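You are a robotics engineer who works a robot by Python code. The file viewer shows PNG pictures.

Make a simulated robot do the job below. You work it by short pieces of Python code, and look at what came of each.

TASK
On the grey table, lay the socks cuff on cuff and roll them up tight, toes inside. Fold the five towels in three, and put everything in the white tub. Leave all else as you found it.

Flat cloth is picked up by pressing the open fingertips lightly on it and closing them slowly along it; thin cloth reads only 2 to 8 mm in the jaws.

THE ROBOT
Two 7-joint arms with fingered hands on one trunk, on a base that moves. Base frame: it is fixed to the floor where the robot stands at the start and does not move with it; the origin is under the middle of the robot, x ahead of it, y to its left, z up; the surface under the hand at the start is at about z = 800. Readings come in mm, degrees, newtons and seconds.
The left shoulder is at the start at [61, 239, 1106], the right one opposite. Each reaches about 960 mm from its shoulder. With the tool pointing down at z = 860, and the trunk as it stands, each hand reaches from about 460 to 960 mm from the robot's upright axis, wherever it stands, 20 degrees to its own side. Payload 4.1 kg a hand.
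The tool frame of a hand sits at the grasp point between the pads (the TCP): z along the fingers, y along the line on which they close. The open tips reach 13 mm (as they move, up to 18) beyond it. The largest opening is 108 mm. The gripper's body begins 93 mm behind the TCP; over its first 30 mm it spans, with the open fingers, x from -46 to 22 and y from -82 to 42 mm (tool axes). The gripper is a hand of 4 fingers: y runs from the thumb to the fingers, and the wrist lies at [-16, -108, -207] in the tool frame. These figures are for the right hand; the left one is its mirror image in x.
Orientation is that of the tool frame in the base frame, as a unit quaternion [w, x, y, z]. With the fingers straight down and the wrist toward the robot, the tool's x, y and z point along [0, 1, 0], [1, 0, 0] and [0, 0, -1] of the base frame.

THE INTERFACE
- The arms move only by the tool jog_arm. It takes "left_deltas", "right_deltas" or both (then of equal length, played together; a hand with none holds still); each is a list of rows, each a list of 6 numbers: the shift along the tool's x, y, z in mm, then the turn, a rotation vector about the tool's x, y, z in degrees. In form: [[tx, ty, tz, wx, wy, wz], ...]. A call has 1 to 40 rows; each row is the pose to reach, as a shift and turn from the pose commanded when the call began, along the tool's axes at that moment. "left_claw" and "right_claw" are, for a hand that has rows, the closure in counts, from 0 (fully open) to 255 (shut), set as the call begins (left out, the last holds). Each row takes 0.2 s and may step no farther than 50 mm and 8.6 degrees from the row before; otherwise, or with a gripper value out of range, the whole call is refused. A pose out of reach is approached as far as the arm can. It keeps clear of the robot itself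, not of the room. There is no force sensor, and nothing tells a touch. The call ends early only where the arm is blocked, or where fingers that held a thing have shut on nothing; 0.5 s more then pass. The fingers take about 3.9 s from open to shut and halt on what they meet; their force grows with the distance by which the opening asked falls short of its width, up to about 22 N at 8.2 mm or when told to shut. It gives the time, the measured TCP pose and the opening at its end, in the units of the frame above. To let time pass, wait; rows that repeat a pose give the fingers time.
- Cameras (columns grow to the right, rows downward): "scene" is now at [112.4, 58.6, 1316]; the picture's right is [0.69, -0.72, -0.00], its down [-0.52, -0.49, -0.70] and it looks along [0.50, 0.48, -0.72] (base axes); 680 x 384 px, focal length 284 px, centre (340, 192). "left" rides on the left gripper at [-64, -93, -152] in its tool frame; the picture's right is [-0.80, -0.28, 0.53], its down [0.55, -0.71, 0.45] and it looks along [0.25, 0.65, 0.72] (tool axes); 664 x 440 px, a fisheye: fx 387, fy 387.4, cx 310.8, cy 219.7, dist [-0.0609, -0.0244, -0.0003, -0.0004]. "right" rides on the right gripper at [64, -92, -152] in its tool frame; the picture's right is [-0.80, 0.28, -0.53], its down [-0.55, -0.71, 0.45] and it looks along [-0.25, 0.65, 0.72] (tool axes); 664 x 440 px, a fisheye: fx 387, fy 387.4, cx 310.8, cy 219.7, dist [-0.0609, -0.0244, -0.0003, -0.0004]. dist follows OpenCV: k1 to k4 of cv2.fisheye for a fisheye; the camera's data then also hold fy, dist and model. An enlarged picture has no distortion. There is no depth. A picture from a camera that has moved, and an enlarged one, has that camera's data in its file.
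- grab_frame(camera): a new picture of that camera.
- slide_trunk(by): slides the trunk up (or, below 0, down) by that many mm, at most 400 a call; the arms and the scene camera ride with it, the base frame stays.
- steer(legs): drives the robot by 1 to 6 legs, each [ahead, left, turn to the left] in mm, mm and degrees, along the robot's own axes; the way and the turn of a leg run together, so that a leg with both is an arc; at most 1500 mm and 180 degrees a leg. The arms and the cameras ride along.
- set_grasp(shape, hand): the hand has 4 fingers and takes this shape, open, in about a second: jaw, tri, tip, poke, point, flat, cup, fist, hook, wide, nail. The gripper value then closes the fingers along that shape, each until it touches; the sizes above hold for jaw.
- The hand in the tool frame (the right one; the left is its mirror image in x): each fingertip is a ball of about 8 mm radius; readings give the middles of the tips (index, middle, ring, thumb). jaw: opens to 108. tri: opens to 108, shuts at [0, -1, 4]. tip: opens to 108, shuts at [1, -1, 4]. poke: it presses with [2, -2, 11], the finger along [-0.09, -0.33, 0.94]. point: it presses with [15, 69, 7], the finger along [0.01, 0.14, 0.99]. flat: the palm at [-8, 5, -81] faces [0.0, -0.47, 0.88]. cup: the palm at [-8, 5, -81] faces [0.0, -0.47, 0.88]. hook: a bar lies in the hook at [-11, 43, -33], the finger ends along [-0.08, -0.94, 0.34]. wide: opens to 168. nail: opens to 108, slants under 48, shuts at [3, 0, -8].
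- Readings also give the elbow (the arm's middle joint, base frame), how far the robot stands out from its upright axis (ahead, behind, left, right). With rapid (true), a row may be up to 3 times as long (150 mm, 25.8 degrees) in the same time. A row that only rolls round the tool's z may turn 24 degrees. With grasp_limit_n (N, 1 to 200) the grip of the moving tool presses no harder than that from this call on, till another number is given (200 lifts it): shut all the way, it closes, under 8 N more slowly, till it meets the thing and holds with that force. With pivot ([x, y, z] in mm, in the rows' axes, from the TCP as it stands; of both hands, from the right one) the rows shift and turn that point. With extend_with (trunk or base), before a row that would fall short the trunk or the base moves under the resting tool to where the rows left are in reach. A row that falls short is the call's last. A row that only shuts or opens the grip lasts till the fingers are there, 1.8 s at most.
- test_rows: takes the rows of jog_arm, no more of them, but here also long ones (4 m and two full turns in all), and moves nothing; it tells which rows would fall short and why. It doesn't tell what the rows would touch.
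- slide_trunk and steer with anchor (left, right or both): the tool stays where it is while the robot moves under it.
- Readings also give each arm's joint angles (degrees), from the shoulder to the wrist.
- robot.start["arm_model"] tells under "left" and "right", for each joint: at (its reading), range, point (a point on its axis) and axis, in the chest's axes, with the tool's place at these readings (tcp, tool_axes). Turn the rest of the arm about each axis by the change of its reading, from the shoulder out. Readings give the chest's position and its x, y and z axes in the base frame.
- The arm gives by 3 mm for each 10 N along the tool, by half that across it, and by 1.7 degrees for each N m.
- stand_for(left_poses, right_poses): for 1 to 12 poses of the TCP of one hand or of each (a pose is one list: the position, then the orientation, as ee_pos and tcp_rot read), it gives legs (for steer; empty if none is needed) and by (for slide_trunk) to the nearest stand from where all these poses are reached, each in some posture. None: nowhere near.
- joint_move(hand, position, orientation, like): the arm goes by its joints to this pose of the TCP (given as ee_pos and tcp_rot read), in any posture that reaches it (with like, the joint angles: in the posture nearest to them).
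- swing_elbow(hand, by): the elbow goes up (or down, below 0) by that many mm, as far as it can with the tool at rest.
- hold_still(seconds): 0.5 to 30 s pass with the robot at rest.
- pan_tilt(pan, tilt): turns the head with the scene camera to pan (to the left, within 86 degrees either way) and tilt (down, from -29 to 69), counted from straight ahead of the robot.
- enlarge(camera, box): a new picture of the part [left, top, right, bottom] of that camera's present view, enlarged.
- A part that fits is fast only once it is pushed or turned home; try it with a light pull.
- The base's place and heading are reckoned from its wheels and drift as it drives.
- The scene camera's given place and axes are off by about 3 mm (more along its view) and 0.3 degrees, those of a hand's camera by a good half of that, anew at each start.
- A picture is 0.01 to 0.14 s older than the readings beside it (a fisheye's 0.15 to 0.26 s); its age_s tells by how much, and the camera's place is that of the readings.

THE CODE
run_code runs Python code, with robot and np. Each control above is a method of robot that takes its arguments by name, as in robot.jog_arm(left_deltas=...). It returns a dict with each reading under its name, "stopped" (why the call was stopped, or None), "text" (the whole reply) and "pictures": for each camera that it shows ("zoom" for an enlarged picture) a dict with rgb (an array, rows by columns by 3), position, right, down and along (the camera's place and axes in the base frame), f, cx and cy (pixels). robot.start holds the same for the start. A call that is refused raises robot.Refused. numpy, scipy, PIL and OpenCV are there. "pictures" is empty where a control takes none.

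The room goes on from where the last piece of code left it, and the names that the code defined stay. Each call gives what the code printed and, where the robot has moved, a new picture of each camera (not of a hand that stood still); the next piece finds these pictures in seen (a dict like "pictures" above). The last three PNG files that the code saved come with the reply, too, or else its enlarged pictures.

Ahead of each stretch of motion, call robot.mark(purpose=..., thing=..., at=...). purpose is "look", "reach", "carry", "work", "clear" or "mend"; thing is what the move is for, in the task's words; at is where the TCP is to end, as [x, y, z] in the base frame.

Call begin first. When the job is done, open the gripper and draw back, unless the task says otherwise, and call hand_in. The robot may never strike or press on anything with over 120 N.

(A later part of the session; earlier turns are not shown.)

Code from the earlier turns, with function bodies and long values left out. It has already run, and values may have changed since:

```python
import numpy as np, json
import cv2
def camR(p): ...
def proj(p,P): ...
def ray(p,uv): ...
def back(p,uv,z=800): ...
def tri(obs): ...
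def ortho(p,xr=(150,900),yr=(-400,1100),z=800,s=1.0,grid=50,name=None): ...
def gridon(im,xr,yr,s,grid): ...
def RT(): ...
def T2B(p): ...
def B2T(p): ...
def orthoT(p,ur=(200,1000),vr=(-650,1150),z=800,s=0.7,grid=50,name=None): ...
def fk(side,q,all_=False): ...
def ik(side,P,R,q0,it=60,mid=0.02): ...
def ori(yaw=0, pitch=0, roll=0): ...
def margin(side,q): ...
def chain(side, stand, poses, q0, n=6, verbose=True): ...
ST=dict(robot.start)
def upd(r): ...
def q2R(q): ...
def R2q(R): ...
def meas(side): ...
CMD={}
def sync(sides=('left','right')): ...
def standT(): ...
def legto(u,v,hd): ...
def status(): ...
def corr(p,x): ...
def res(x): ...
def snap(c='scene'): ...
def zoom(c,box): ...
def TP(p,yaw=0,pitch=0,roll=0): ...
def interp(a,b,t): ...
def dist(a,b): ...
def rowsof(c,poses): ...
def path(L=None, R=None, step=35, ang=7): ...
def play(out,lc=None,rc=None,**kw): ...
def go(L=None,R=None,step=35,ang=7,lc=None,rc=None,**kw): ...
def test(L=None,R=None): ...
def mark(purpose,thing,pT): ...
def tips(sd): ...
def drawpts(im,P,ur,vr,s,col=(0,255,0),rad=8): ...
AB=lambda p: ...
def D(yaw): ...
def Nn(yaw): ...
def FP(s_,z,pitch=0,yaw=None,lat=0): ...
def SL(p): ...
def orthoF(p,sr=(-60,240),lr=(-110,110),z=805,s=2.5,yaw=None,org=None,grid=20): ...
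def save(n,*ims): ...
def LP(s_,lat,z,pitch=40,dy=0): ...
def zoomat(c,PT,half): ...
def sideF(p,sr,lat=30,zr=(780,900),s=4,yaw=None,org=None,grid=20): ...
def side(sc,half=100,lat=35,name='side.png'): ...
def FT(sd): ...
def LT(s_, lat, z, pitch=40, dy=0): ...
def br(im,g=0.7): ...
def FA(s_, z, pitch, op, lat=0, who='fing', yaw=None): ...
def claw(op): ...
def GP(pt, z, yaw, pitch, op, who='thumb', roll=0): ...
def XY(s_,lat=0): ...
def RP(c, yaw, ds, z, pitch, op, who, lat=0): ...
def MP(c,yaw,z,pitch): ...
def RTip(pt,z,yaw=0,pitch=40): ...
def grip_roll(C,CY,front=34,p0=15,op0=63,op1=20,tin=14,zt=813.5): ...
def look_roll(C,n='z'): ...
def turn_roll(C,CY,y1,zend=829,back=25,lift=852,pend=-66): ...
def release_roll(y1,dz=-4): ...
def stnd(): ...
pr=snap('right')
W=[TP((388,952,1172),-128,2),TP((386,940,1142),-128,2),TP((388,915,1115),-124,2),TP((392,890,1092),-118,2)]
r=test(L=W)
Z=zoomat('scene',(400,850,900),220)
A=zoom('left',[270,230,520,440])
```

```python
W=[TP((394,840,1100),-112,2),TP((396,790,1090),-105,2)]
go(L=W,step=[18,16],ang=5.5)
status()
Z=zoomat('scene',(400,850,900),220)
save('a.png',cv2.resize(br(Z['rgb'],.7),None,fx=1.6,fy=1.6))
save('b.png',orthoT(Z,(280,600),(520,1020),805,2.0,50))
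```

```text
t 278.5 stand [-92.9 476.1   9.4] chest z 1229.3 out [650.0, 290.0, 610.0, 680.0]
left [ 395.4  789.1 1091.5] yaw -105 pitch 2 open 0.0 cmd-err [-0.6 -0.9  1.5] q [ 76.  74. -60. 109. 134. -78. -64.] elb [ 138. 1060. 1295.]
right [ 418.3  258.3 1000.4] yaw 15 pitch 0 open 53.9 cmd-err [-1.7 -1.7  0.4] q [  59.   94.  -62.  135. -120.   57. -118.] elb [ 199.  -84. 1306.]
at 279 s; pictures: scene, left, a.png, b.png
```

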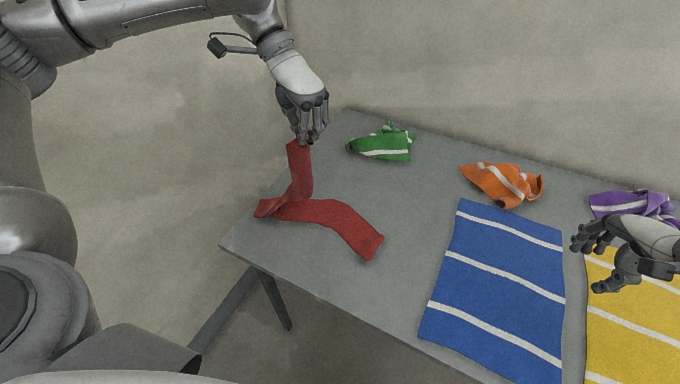

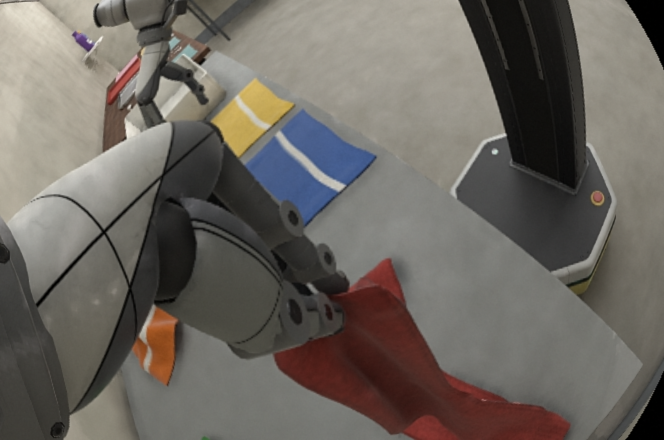

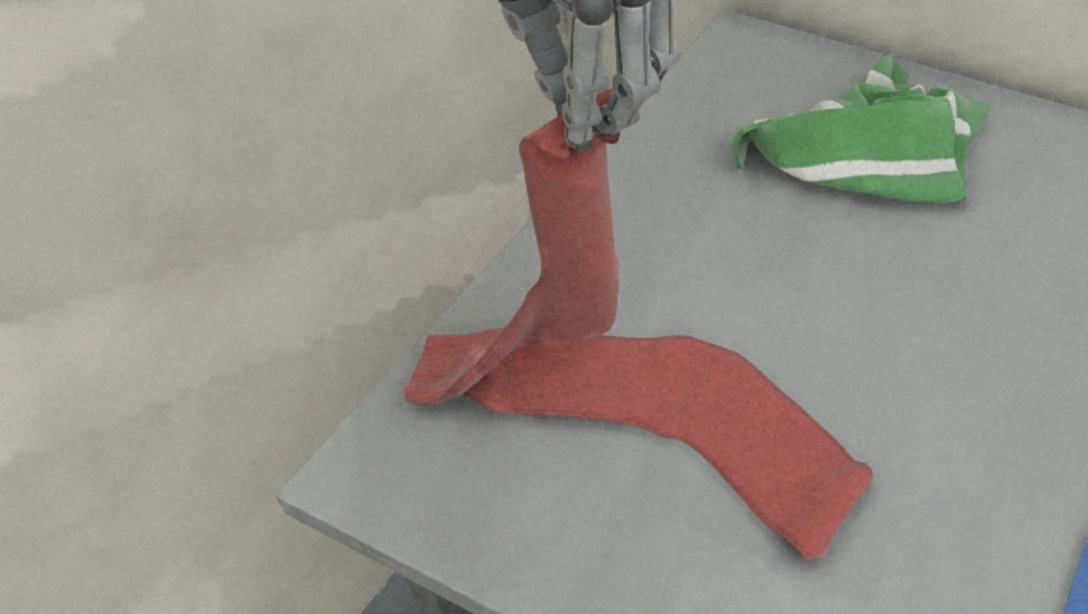

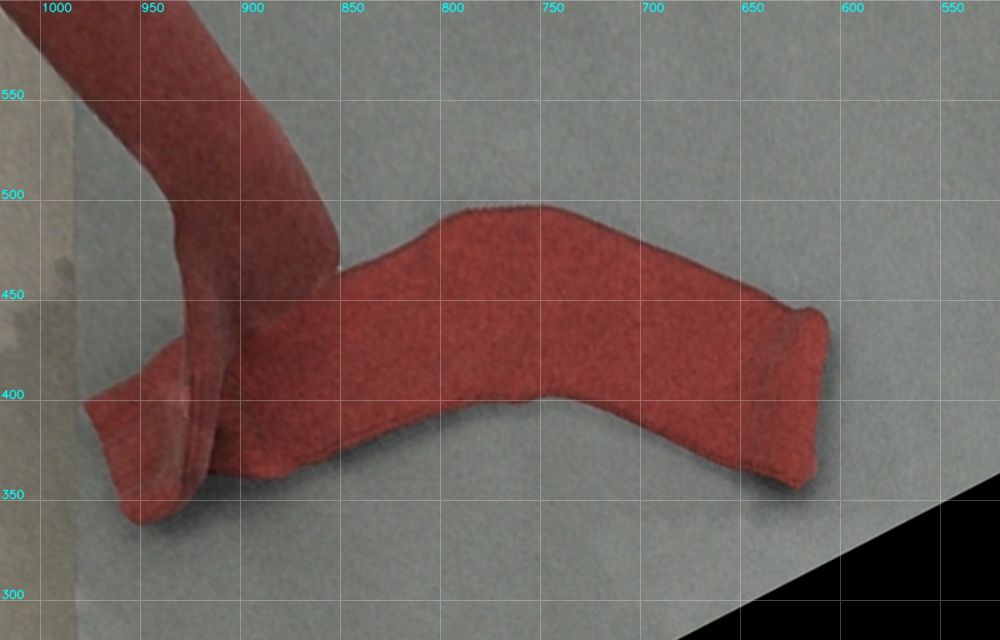

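```python
W=[TP((400,765,1035),-100,2),TP((402,715,950),-96,2),TP((399,668,882),-94.5,2),TP((395,634,836),-94.5,2)]
go(L=W,step=[22,26,24,16],ang=5.5)
status()
Z=zoomat('scene',(400,780,820),220)
save('a.png',cv2.resize(br(Z['rgb'],.7),None,fx=1.6,fy=1.6))
save('b.png',orthoT(Z,(280,600),(520,1020),805,2.0,50))
A=zoom('left',[250,200,520,440]); save('c.png',br(A['rgb'],.6))
```

```text
t 283.1 stand [-92.9 476.1   9.4] chest z 1228.5 out [600.0, 290.0, 540.0, 680.0]
left [394.6 633.3 837.8] yaw -95 pitch 2 open 0.0 cmd-err [-0.4 -0.7  1.8] q [ 62.  52. -80. 115.  95. -44. -40.] elb [ 212. 1000. 1154.]
right [ 418.4  257.8 1000.5] yaw 15 pitch 0 open 53.9 cmd-err [-1.6 -2.2  0.5] q [  59.   94.  -62.  135. -119.   57. -118.] elb [ 198.  -84. 1306.]
at 283 s; pictures: scene, left, a.png, b.png, c.png
```

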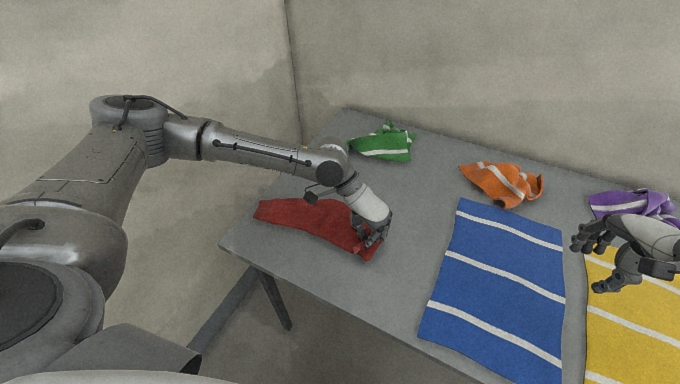

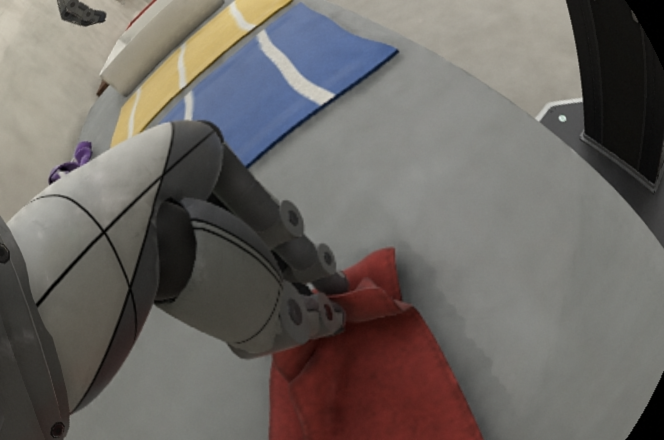

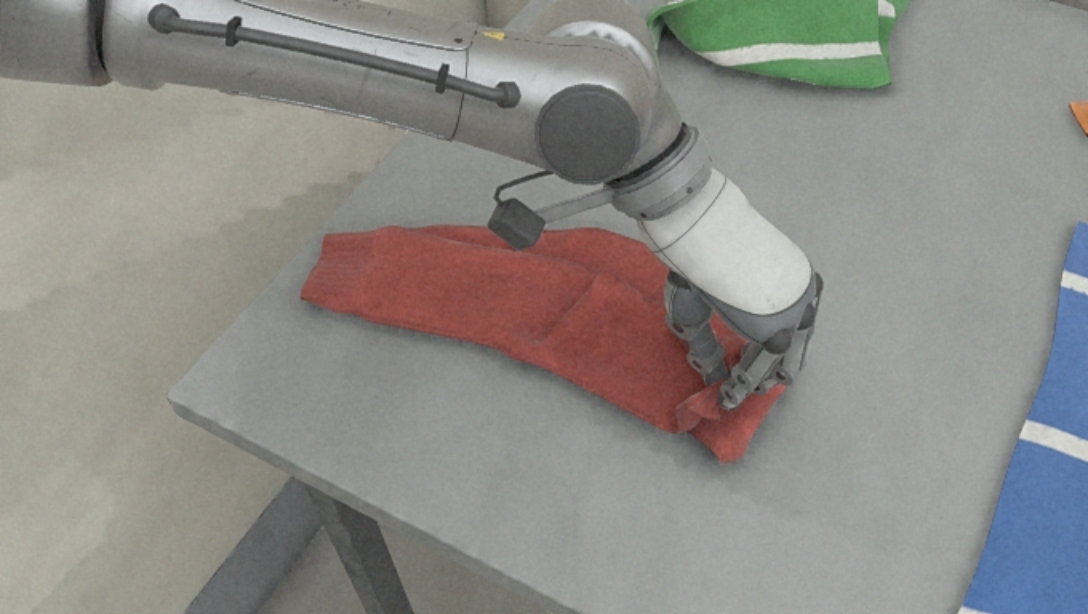

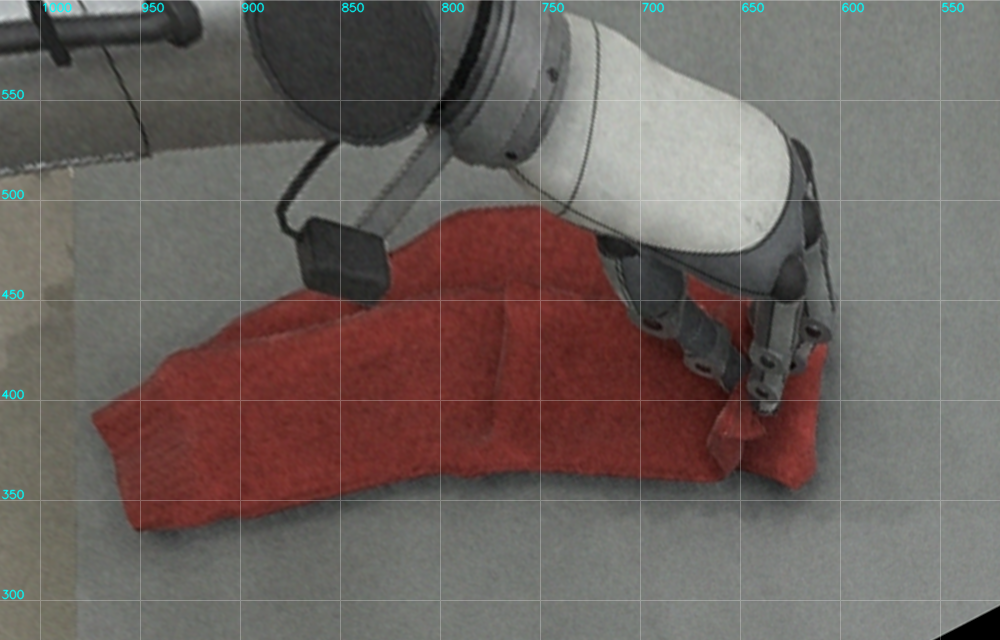

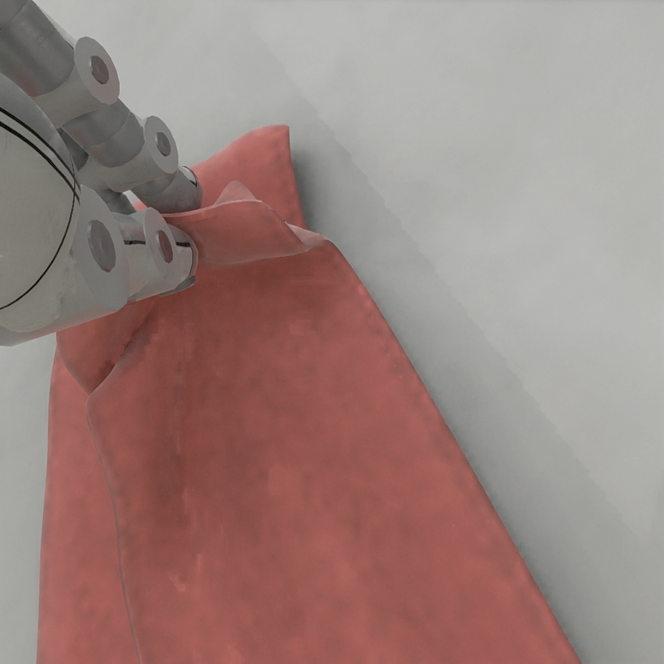

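```python
mark('mend','upper sock onto the lower one',(445,715,955))
W=[TP((400,672,888),-94.5,2),TP((403,725,970),-94.5,2),TP((412,790,1075),-98,2),TP((445,795,1085),-104,2),TP((462,762,1030),-110,2),TP((458,722,962),-114,2)]
r=test(L=W)
if 'every row' in r['text']:
    go(L=W,step=[26,32,30,14,20,22],ang=5.5)
status()
Z=zoomat('scene',(420,800,860),220)
save('a.png',cv2.resize(br(Z['rgb'],.7),None,fx=1.6,fy=1.6))
save('b.png',orthoT(Z,(280,600),(520,1020),805,2.0,50))
```

```text
every row is in reach
left fingertips at the last pose, as now bent (base frame): [[231.0, 818.0, 960.0], [250.0, 816.0, 958.0], [268.0, 816.0, 964.0], [242.0, 830.0, 959.0]]
t 288.2 stand [-92.8 476.1   9.4] chest z 1227.8 out [720.0, 290.0, 530.0, 680.0]
left [457.5 720.8 963.8] yaw -114 pitch 2 open 0.0 cmd-err [-0.5 -1.2  1.8] q [ 71.  55. -66.  97. 123. -75. -73.] elb [ 226.  999. 1216.]
right [ 418.6  257.8 1000.5] yaw 15 pitch 0 open 53.9 cmd-err [-1.4 -2.2  0.5] q [  59.   95.  -62.  135. -119.   57. -118.] elb [ 198.  -84. 1305.]
at 288 s; pictures: scene, left, a.png, b.png
```

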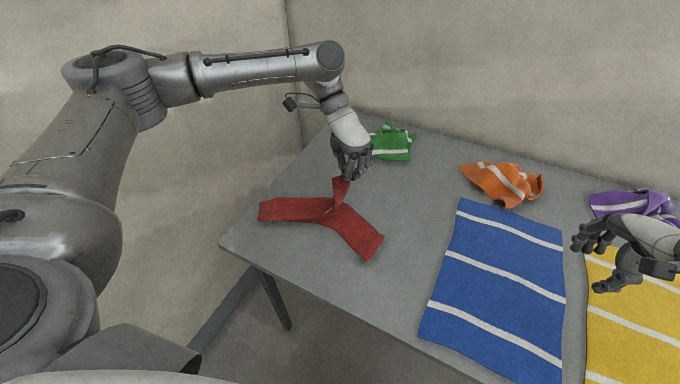

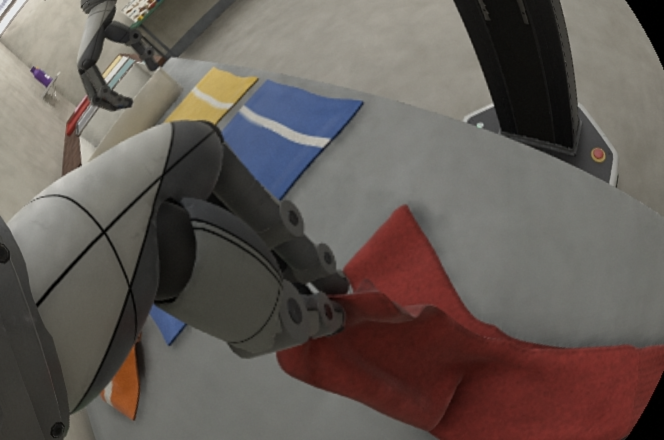

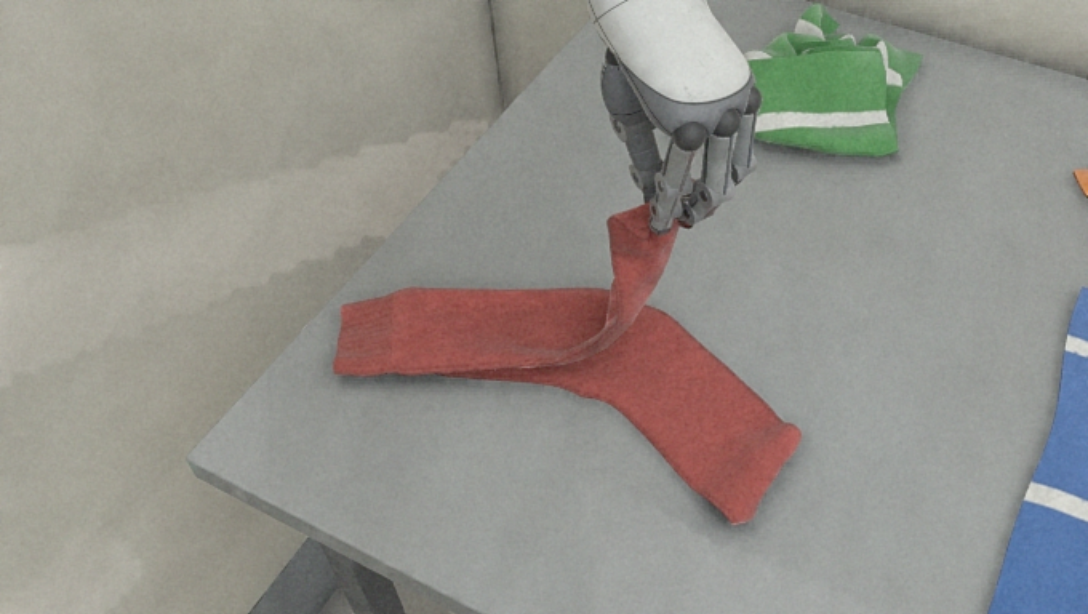

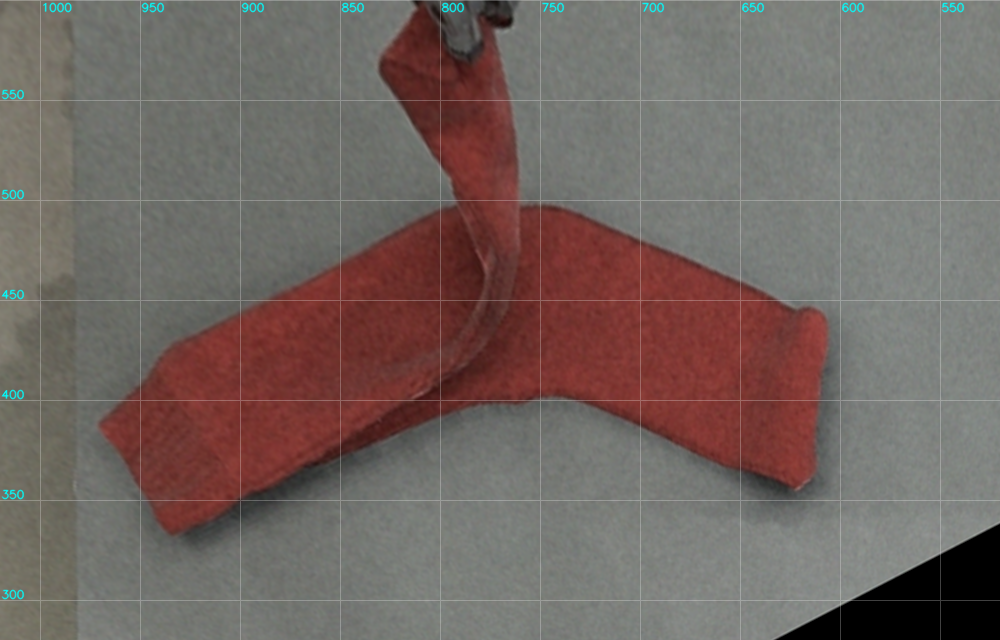

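```python
mark('carry','upper sock onto the lower one',(400,622,832))
W=[TP((436,688,905),-114,2),TP((412,645,855),-110,2),TP((400,622,832),-106,2)]
go(L=W,step=[22,20,14],ang=5.5)
status()
Z=zoomat('scene',(410,780,820),220)
save('a.png',cv2.resize(br(Z['rgb'],.7),None,fx=1.6,fy=1.6))
save('b.png',orthoT(Z,(280,600),(520,1020),805,2.0,50))
A=zoom('left',[250,200,520,440]); save('c.png',br(A['rgb'],.6))
```

```text
t 291.2 stand [-92.8 476.1   9.4] chest z 1229.2 out [630.0, 290.0, 510.0, 680.0]
left [399.5 621.2 833.9] yaw -106 pitch 2 open 0.0 cmd-err [-0.5 -0.8  1.9] q [ 62.  48. -77. 109. 103. -53. -55.] elb [ 231.  977. 1143.]
right [ 418.4  257.6 1000.5] yaw 15 pitch 0 open 53.9 cmd-err [-1.6 -2.4  0.5] q [  59.   94.  -62.  135. -120.   57. -118.] elb [ 199.  -84. 1306.]
at 291 s; pictures: scene, left, a.png, b.png, c.png
```

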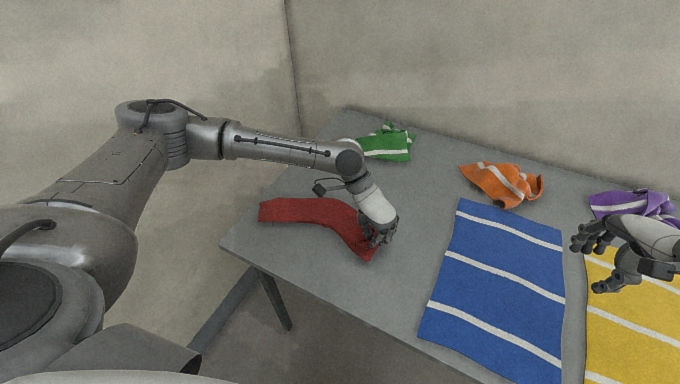

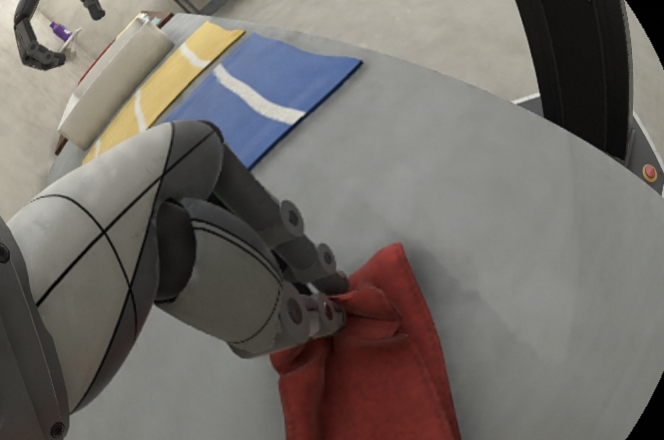

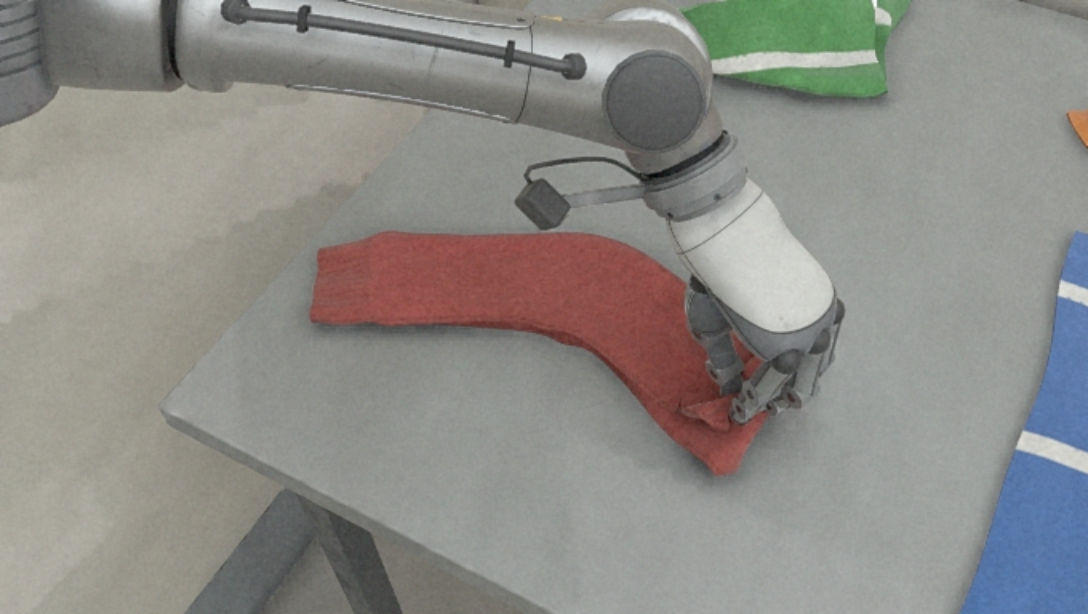

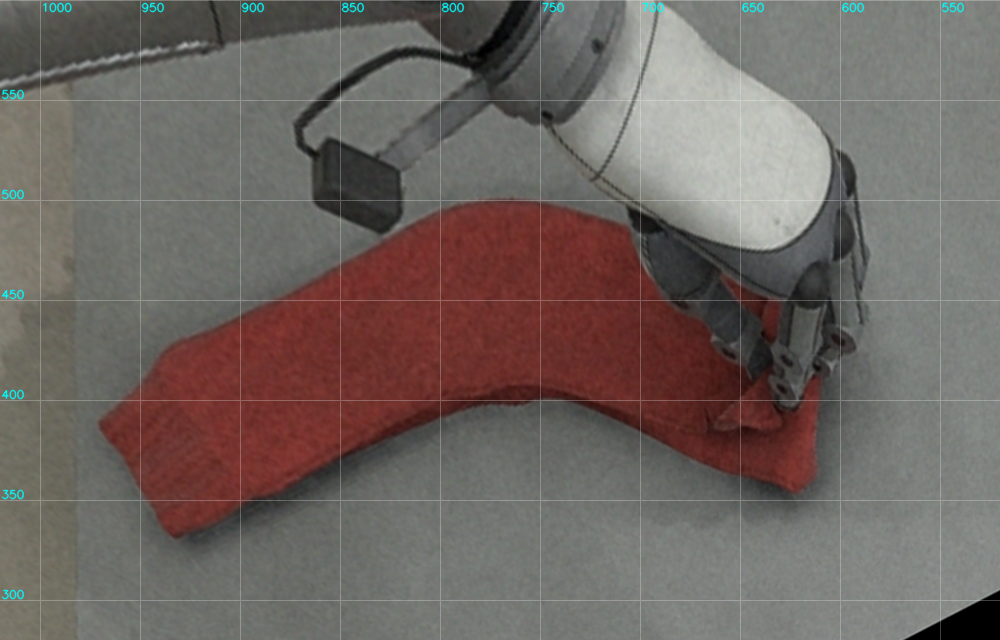

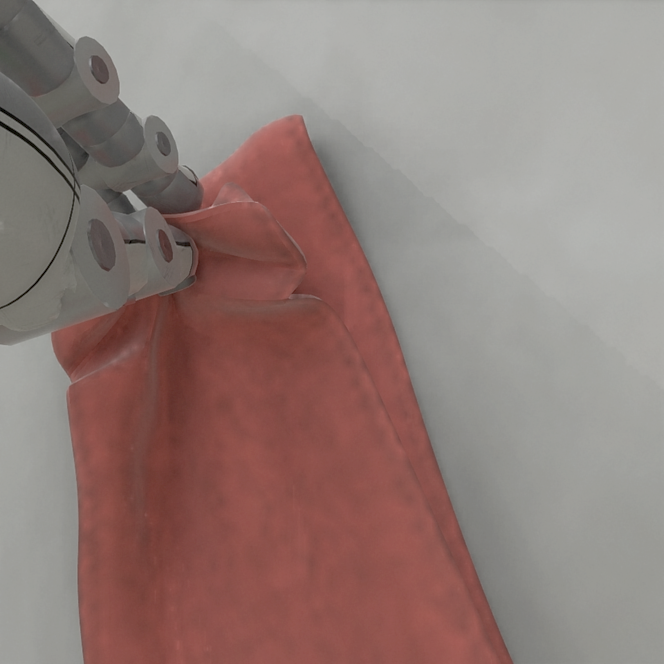

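```python
mark('clear','socks',(392,610,845))
th=np.array([398,624.])
rows=[]
for i in range(1,10):
    op=5.6*(i-0.5)
    rows.append(GP(th,[824,821,820,820,821,824,828,834,840][i-1],-106,2,op,'thumb'))
play({'left':rows},lc=claw(50))
status(); print(tips('left'))
L_,Zc=look_roll((400,620),'a')
save('b.png',br(orthoT(Zc,(330,480),(560,740),808,5.0,20),.7))
```

```text
t 293.5 stand [-92.9 476.1   9.4] chest z 1228.6 out [610.0, 290.0, 500.0, 680.0]
left [388.5 593.1 845.9] yaw -106 pitch 2 open 50.2 cmd-err [-0.7 -0.5  1.5] q [ 64.  46. -78. 112. 100. -51. -49.] elb [ 241.  968. 1148.]
right [ 418.5  257.4 1000.4] yaw 15 pitch 0 open 53.9 cmd-err [-1.5 -2.6  0.4] q [  59.   94.  -62.  135. -119.   57. -118.] elb [ 198.  -84. 1306.]
[[371.  564.  842.2]
 [389.  558.  842.6]
 [404.9 554.2 847.2]
 [400.9 625.2 842.1]]
at 294 s; pictures: scene, left, a.png, b.png
```

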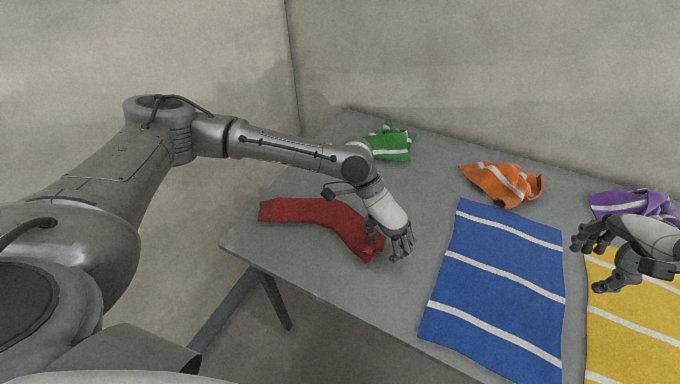

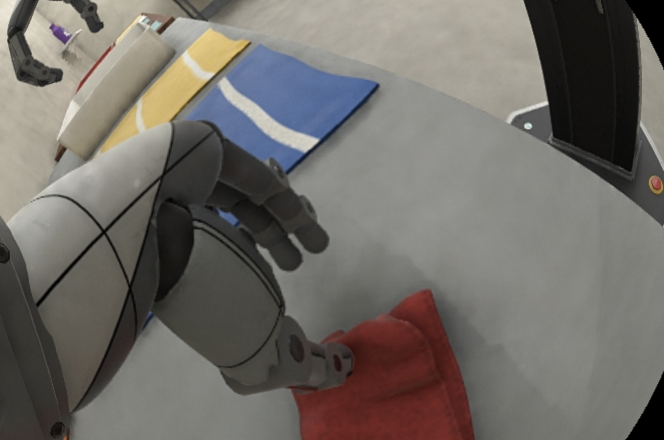

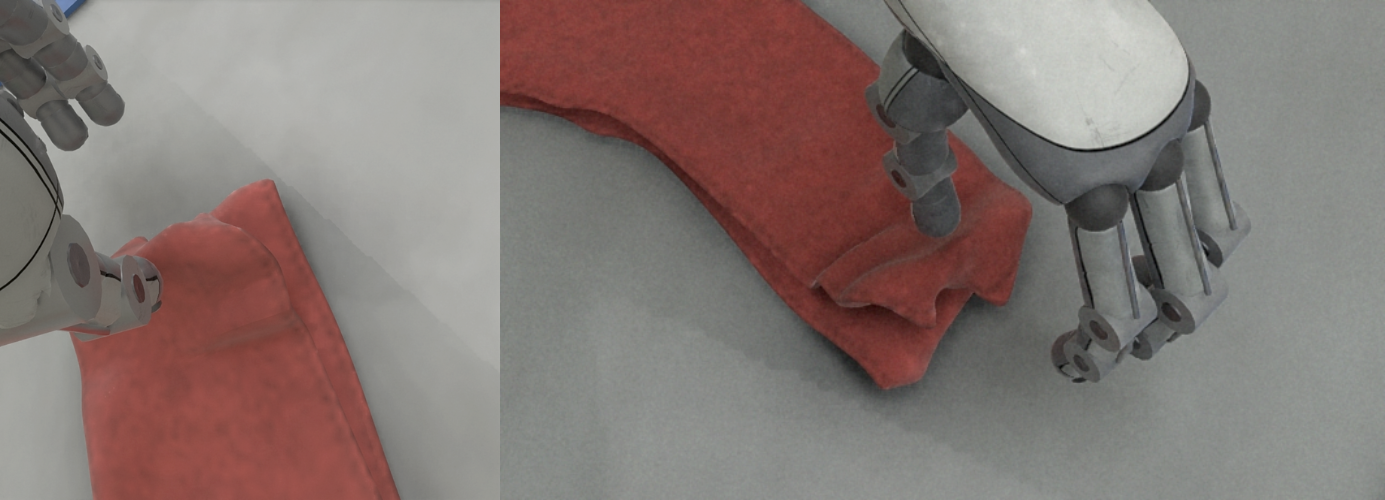

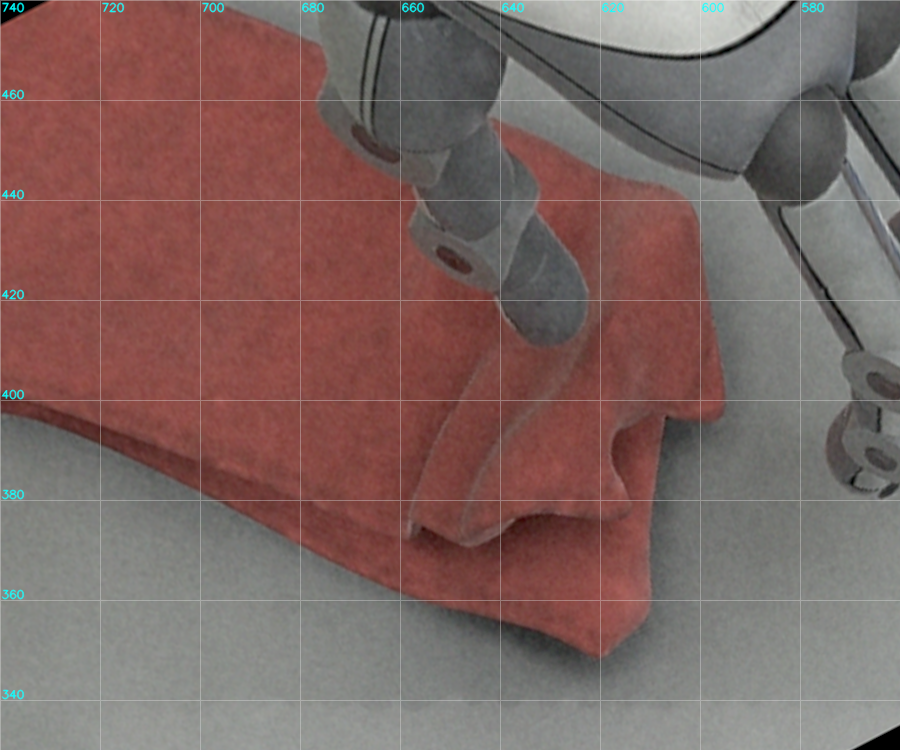

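```python
CY=72; C=np.array([407.,643.])
mark('work','roll the socks, toes inside',(407,643,814))
go(L=[GP(C,838,CY-180,5,0,'mid'),GP(C,812.5,CY-180,5,0,'mid')],step=[18,9])
print(B2T(meas('left')[0])-B2T(CMD['left'][0]),tips('left'))
rows=[GP(C,812.5-2*min(1,(i+1)/6),CY-180,5-3*min(1,(i+1)/6),0,'mid') for i in range(10)]
play({'left':rows},lc=255,grasp_limit_n=16)
status(); print(tips('left'))
L_,Zc=look_roll(C,'a')
```

```text
[-0.4 -1.1  1.9] [[388.1 613.6 816.5]
 [405.9 607.  817. ]
 [421.7 602.9 821.5]
 [420.1 673.6 812.8]]
t 297.5 stand [-92.9 476.1   9.4] chest z 1228.1 out [640.0, 290.0, 510.0, 680.0]
left [406.8 641.8 818.6] yaw -108 pitch 2 open 0.0 cmd-err [-0.3 -1.3  4.1] q [ 62.  48. -77. 105. 106. -55. -62.] elb [ 229.  979. 1138.]
right [ 418.2  257.3 1000.4] yaw 15 pitch 0 open 53.9 cmd-err [-1.8 -2.7  0.4] q [  59.   94.  -62.  135. -119.   57. -118.] elb [ 199.  -84. 1305.]
[[398.2 641.6 813.4]
 [413.9 635.  813.5]
 [432.2 634.2 818.6]
 [413.6 657.6 812.5]]
at 297 s; pictures: scene, left, a.png
```

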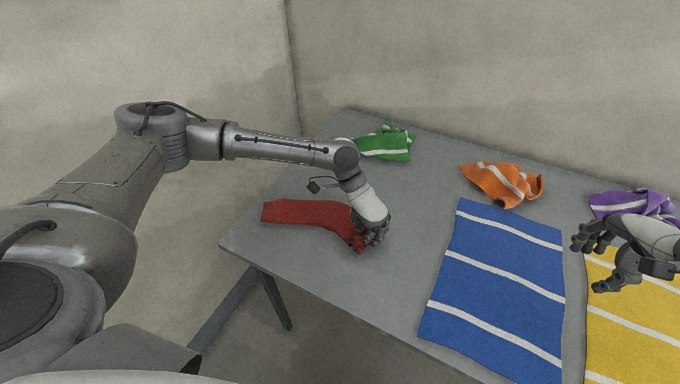

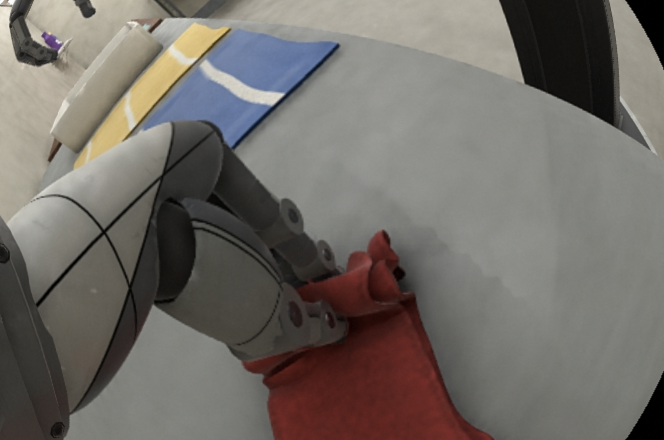

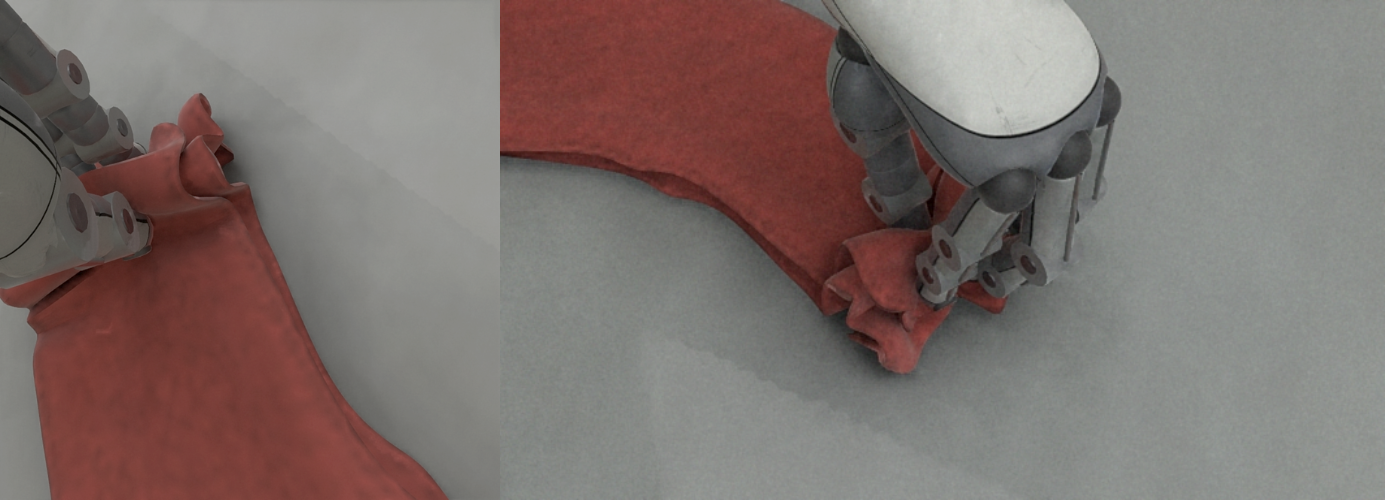

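```python
mark('work','roll the socks, toes inside',(398,615,823))
turn_roll(C,CY,70,zend=823,back=30,lift=848,pend=-60)
status()
L_,Zc=look_roll(C-20*D(70),'a')
```

```text
open 0.0 [[388.3 616.2 820.3]
 [404.  608.2 818.2]
 [420.4 601.7 826.6]
 [399.7 620.8 835.2]] [-0.1 -1.   1.1]
t 302.0 stand [-92.8 476.1   9.4] chest z 1229.4 out [540.0, 290.0, 320.0, 680.0]
left [395.4 610.6 826.1] yaw -110 pitch -60 open 0.0 cmd-err [-0.1 -1.   1.1] q [  80.   20. -103.  110.   66.  -88.   -8.] elb [ 331.  798. 1172.]
right [ 418.5  257.3 1000.4] yaw 15 pitch 0 open 53.9 cmd-err [-1.5 -2.7  0.4] q [  59.   94.  -62.  135. -120.   57. -118.] elb [ 199.  -84. 1306.]
at 302 s; pictures: scene, left, a.png
```

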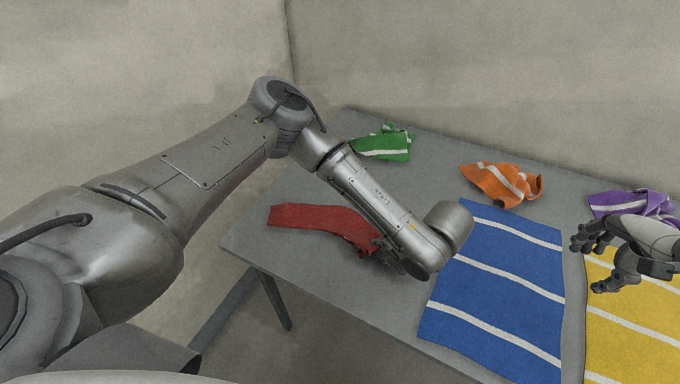

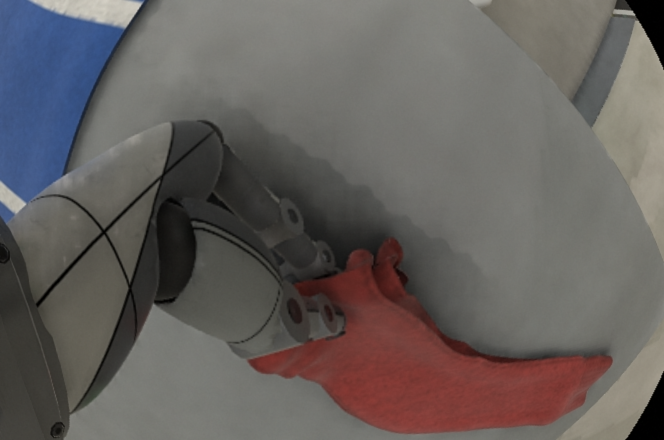

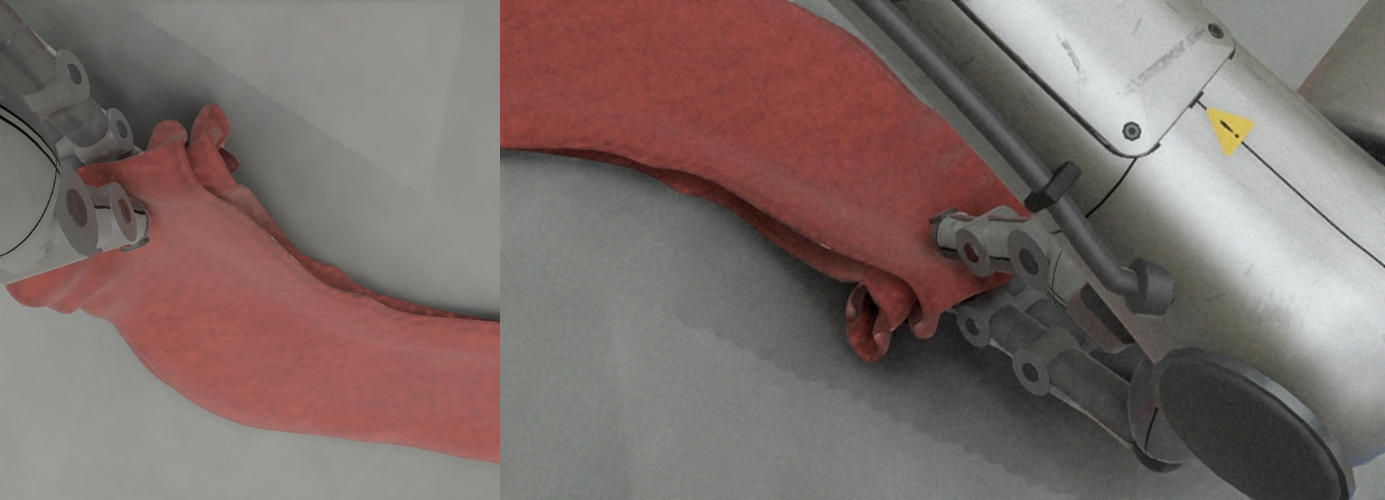

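```python
def release2(y1,zth,op1,pend=-16,p0=-60,n=8):
    th=tips('left')[3]-(B2T(meas('left')[0])-B2T(CMD['left'][0])); op0=ST['left_opening']; rows=[]
    for i in range(1,n+1):
        op=min(op1,op0+5.6*(i-0.5)); p=p0+(pend-p0)*i/n
        z=max(th[2]+(zth-th[2])*i/n, 811+(op+17)*np.sin(np.radians(-p)))
        rows.append(GP(th[:2],z,y1-180,p,op,'thumb'))
    play({'left':rows},lc=claw(op1)); print('open',ST['left_opening'],tips('left'))
release2(70,826,40,pend=-12)
L_,Zc=look_roll((398,615),'a')
save('b.png',br(orthoT(Zc,(330,480),(560,740),812,5.0,20),.7))
```

```text
open 40.4 [[373.7 574.5 816. ]
 [389.8 566.5 816.2]
 [406.7 560.  820. ]
 [402.4 621.7 828.9]]
at 304 s; pictures: scene, left, a.png, b.png
```

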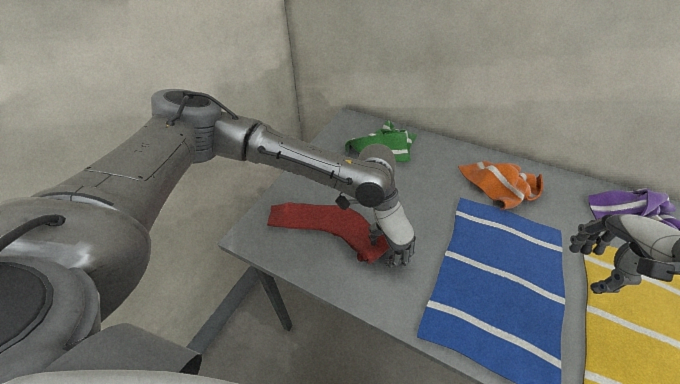

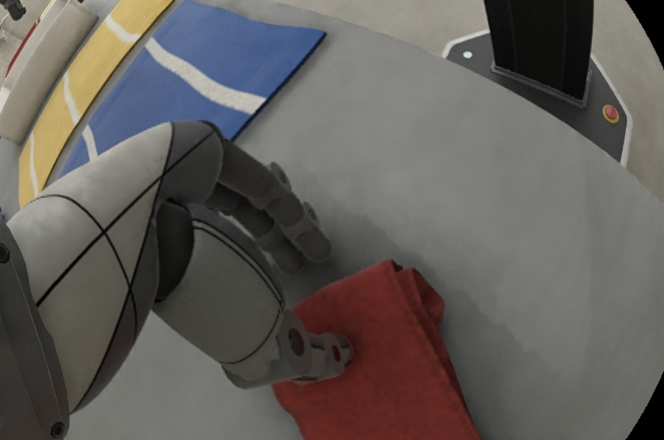

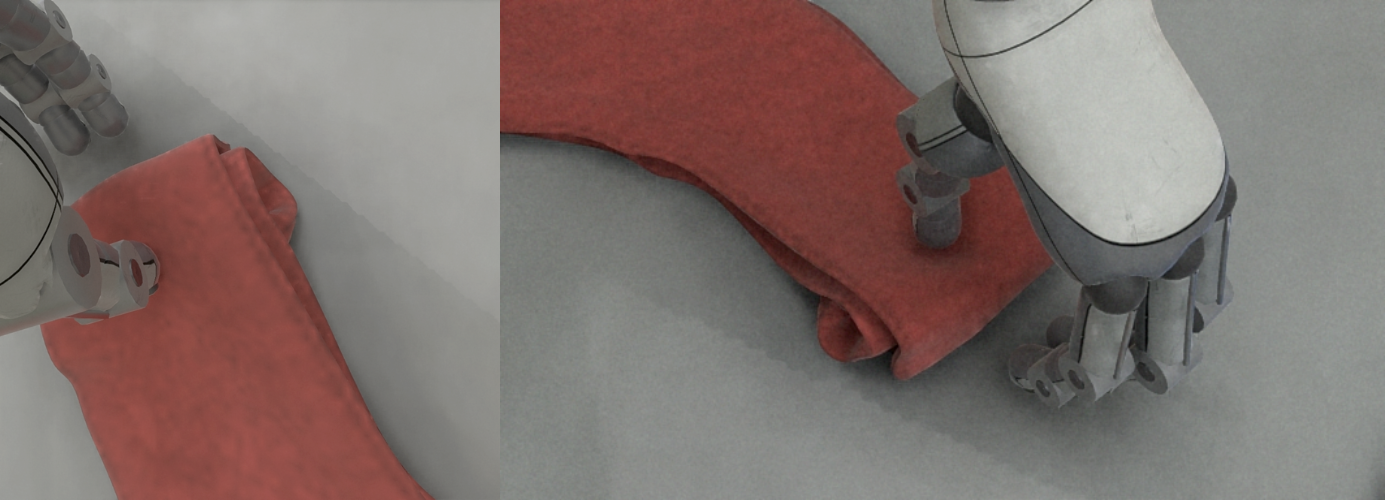

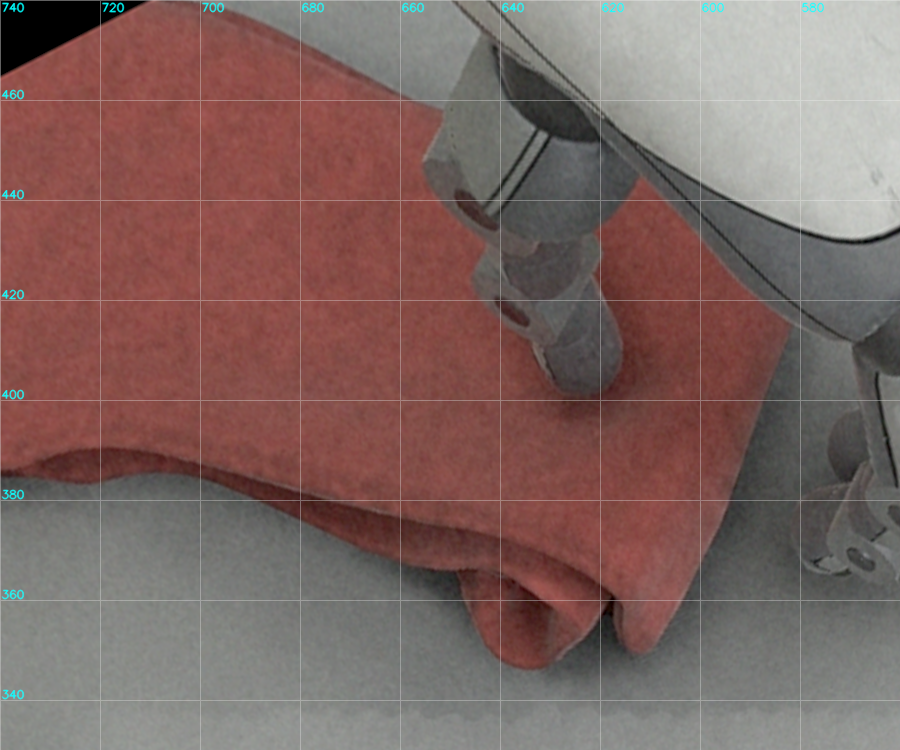

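```python
def grip2(C,CY,front=32,p0=15,op0=60,op1=18,tin=16,zt=813.5,zup=842,lim=10):
    go(L=[RP(C,CY,front-8,zup,p0-18,op0-10,'thumb'),RP(C,CY,front+2,zup-6,p0-10,op0,'thumb'),RP(C,CY,front,zt,p0-6,op0,'thumb')],step=[11,11,11],ang=6,lc=claw(op0))
    n=int(np.ceil((op0-op1)/5.6)); rows=[RP(C,CY,front-(front-tin)*(i+1)/n,zt,p0-6+6*(i+1)/n,max(op1,op0-5.6*(i+0.5)),'thumb') for i in range(n)]
    play({'left':rows+[rows[-1]]},lc=claw(op1),grasp_limit_n=lim)
    print('open',ST['left_opening'],tips('left'))
CY=67; C=np.array([395.,612.])
mark('work','roll the socks, toes inside',(395,612,818))
grip2(C,CY)
L_,Zc=look_roll(C,'a')
```

```text
open 15.4 [[382.1 602.  822.6]
 [398.3 594.1 822.8]
 [415.5 591.4 825.3]
 [398.7 621.9 818.2]]
at 308 s; pictures: scene, left, a.png
```

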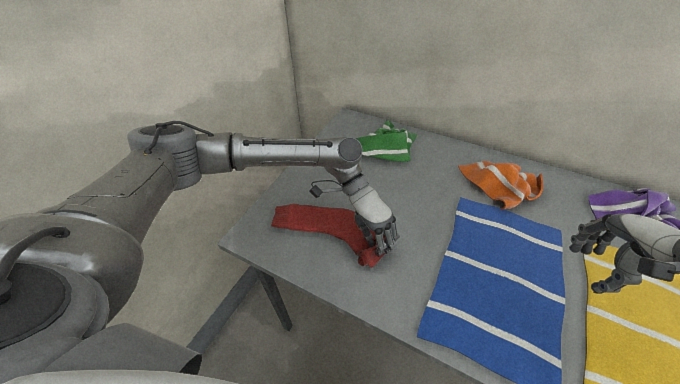

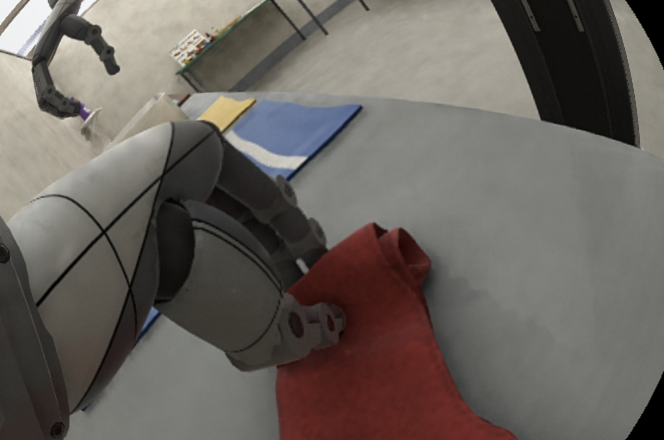

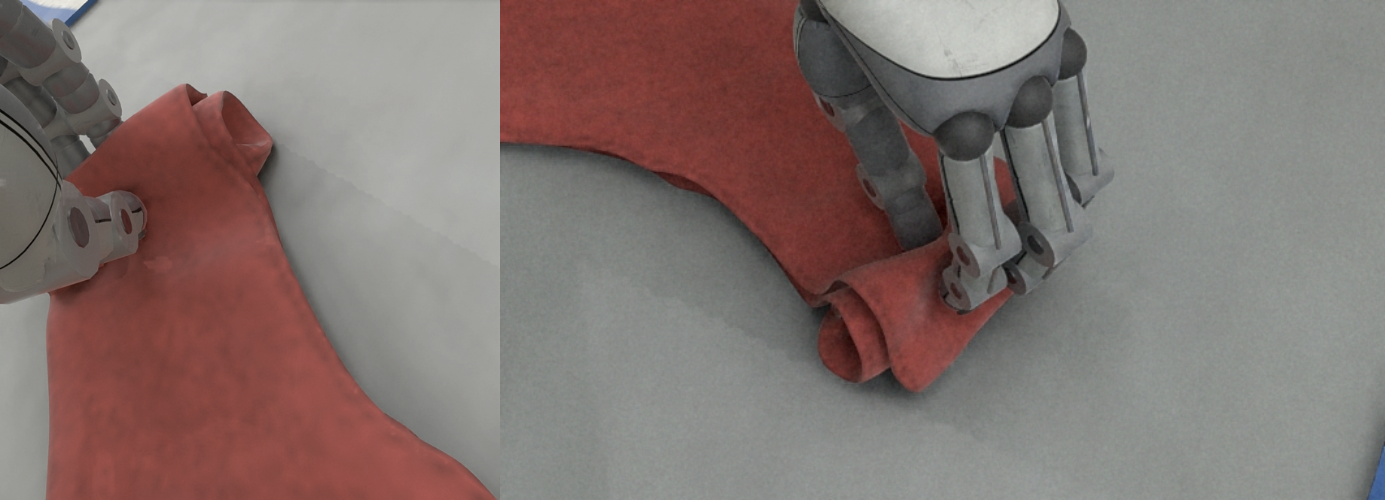

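```python
C1=np.array([391.,611.])
turn_roll(C1,67,69,zend=827,back=20,lift=850,pend=-65)
L_,Zc=look_roll(C1-20*D(70),'a')
release2(69,833,46,pend=-18,p0=-65,n=8)
L_,Zc=look_roll(C1-20*D(70),'b')
Z=zoomat('scene',(410,700,820),220)
save('c.png',orthoT(Z,(280,600),(480,980),808,2.0,50))
```

```text
open 16.9 [[373.9 588.3 815.9]
 [391.1 582.5 824.9]
 [405.6 571.9 817. ]
 [387.2 598.3 848.1]] [ 0.2 -0.1  4.6]
open 46.4 [[357.9 547.5 814.1]
 [373.4 537.6 812.2]
 [390.5 531.8 818.1]
 [389.3 597.6 835. ]]
at 315 s; pictures: scene, left, a.png, b.png, c.png
```

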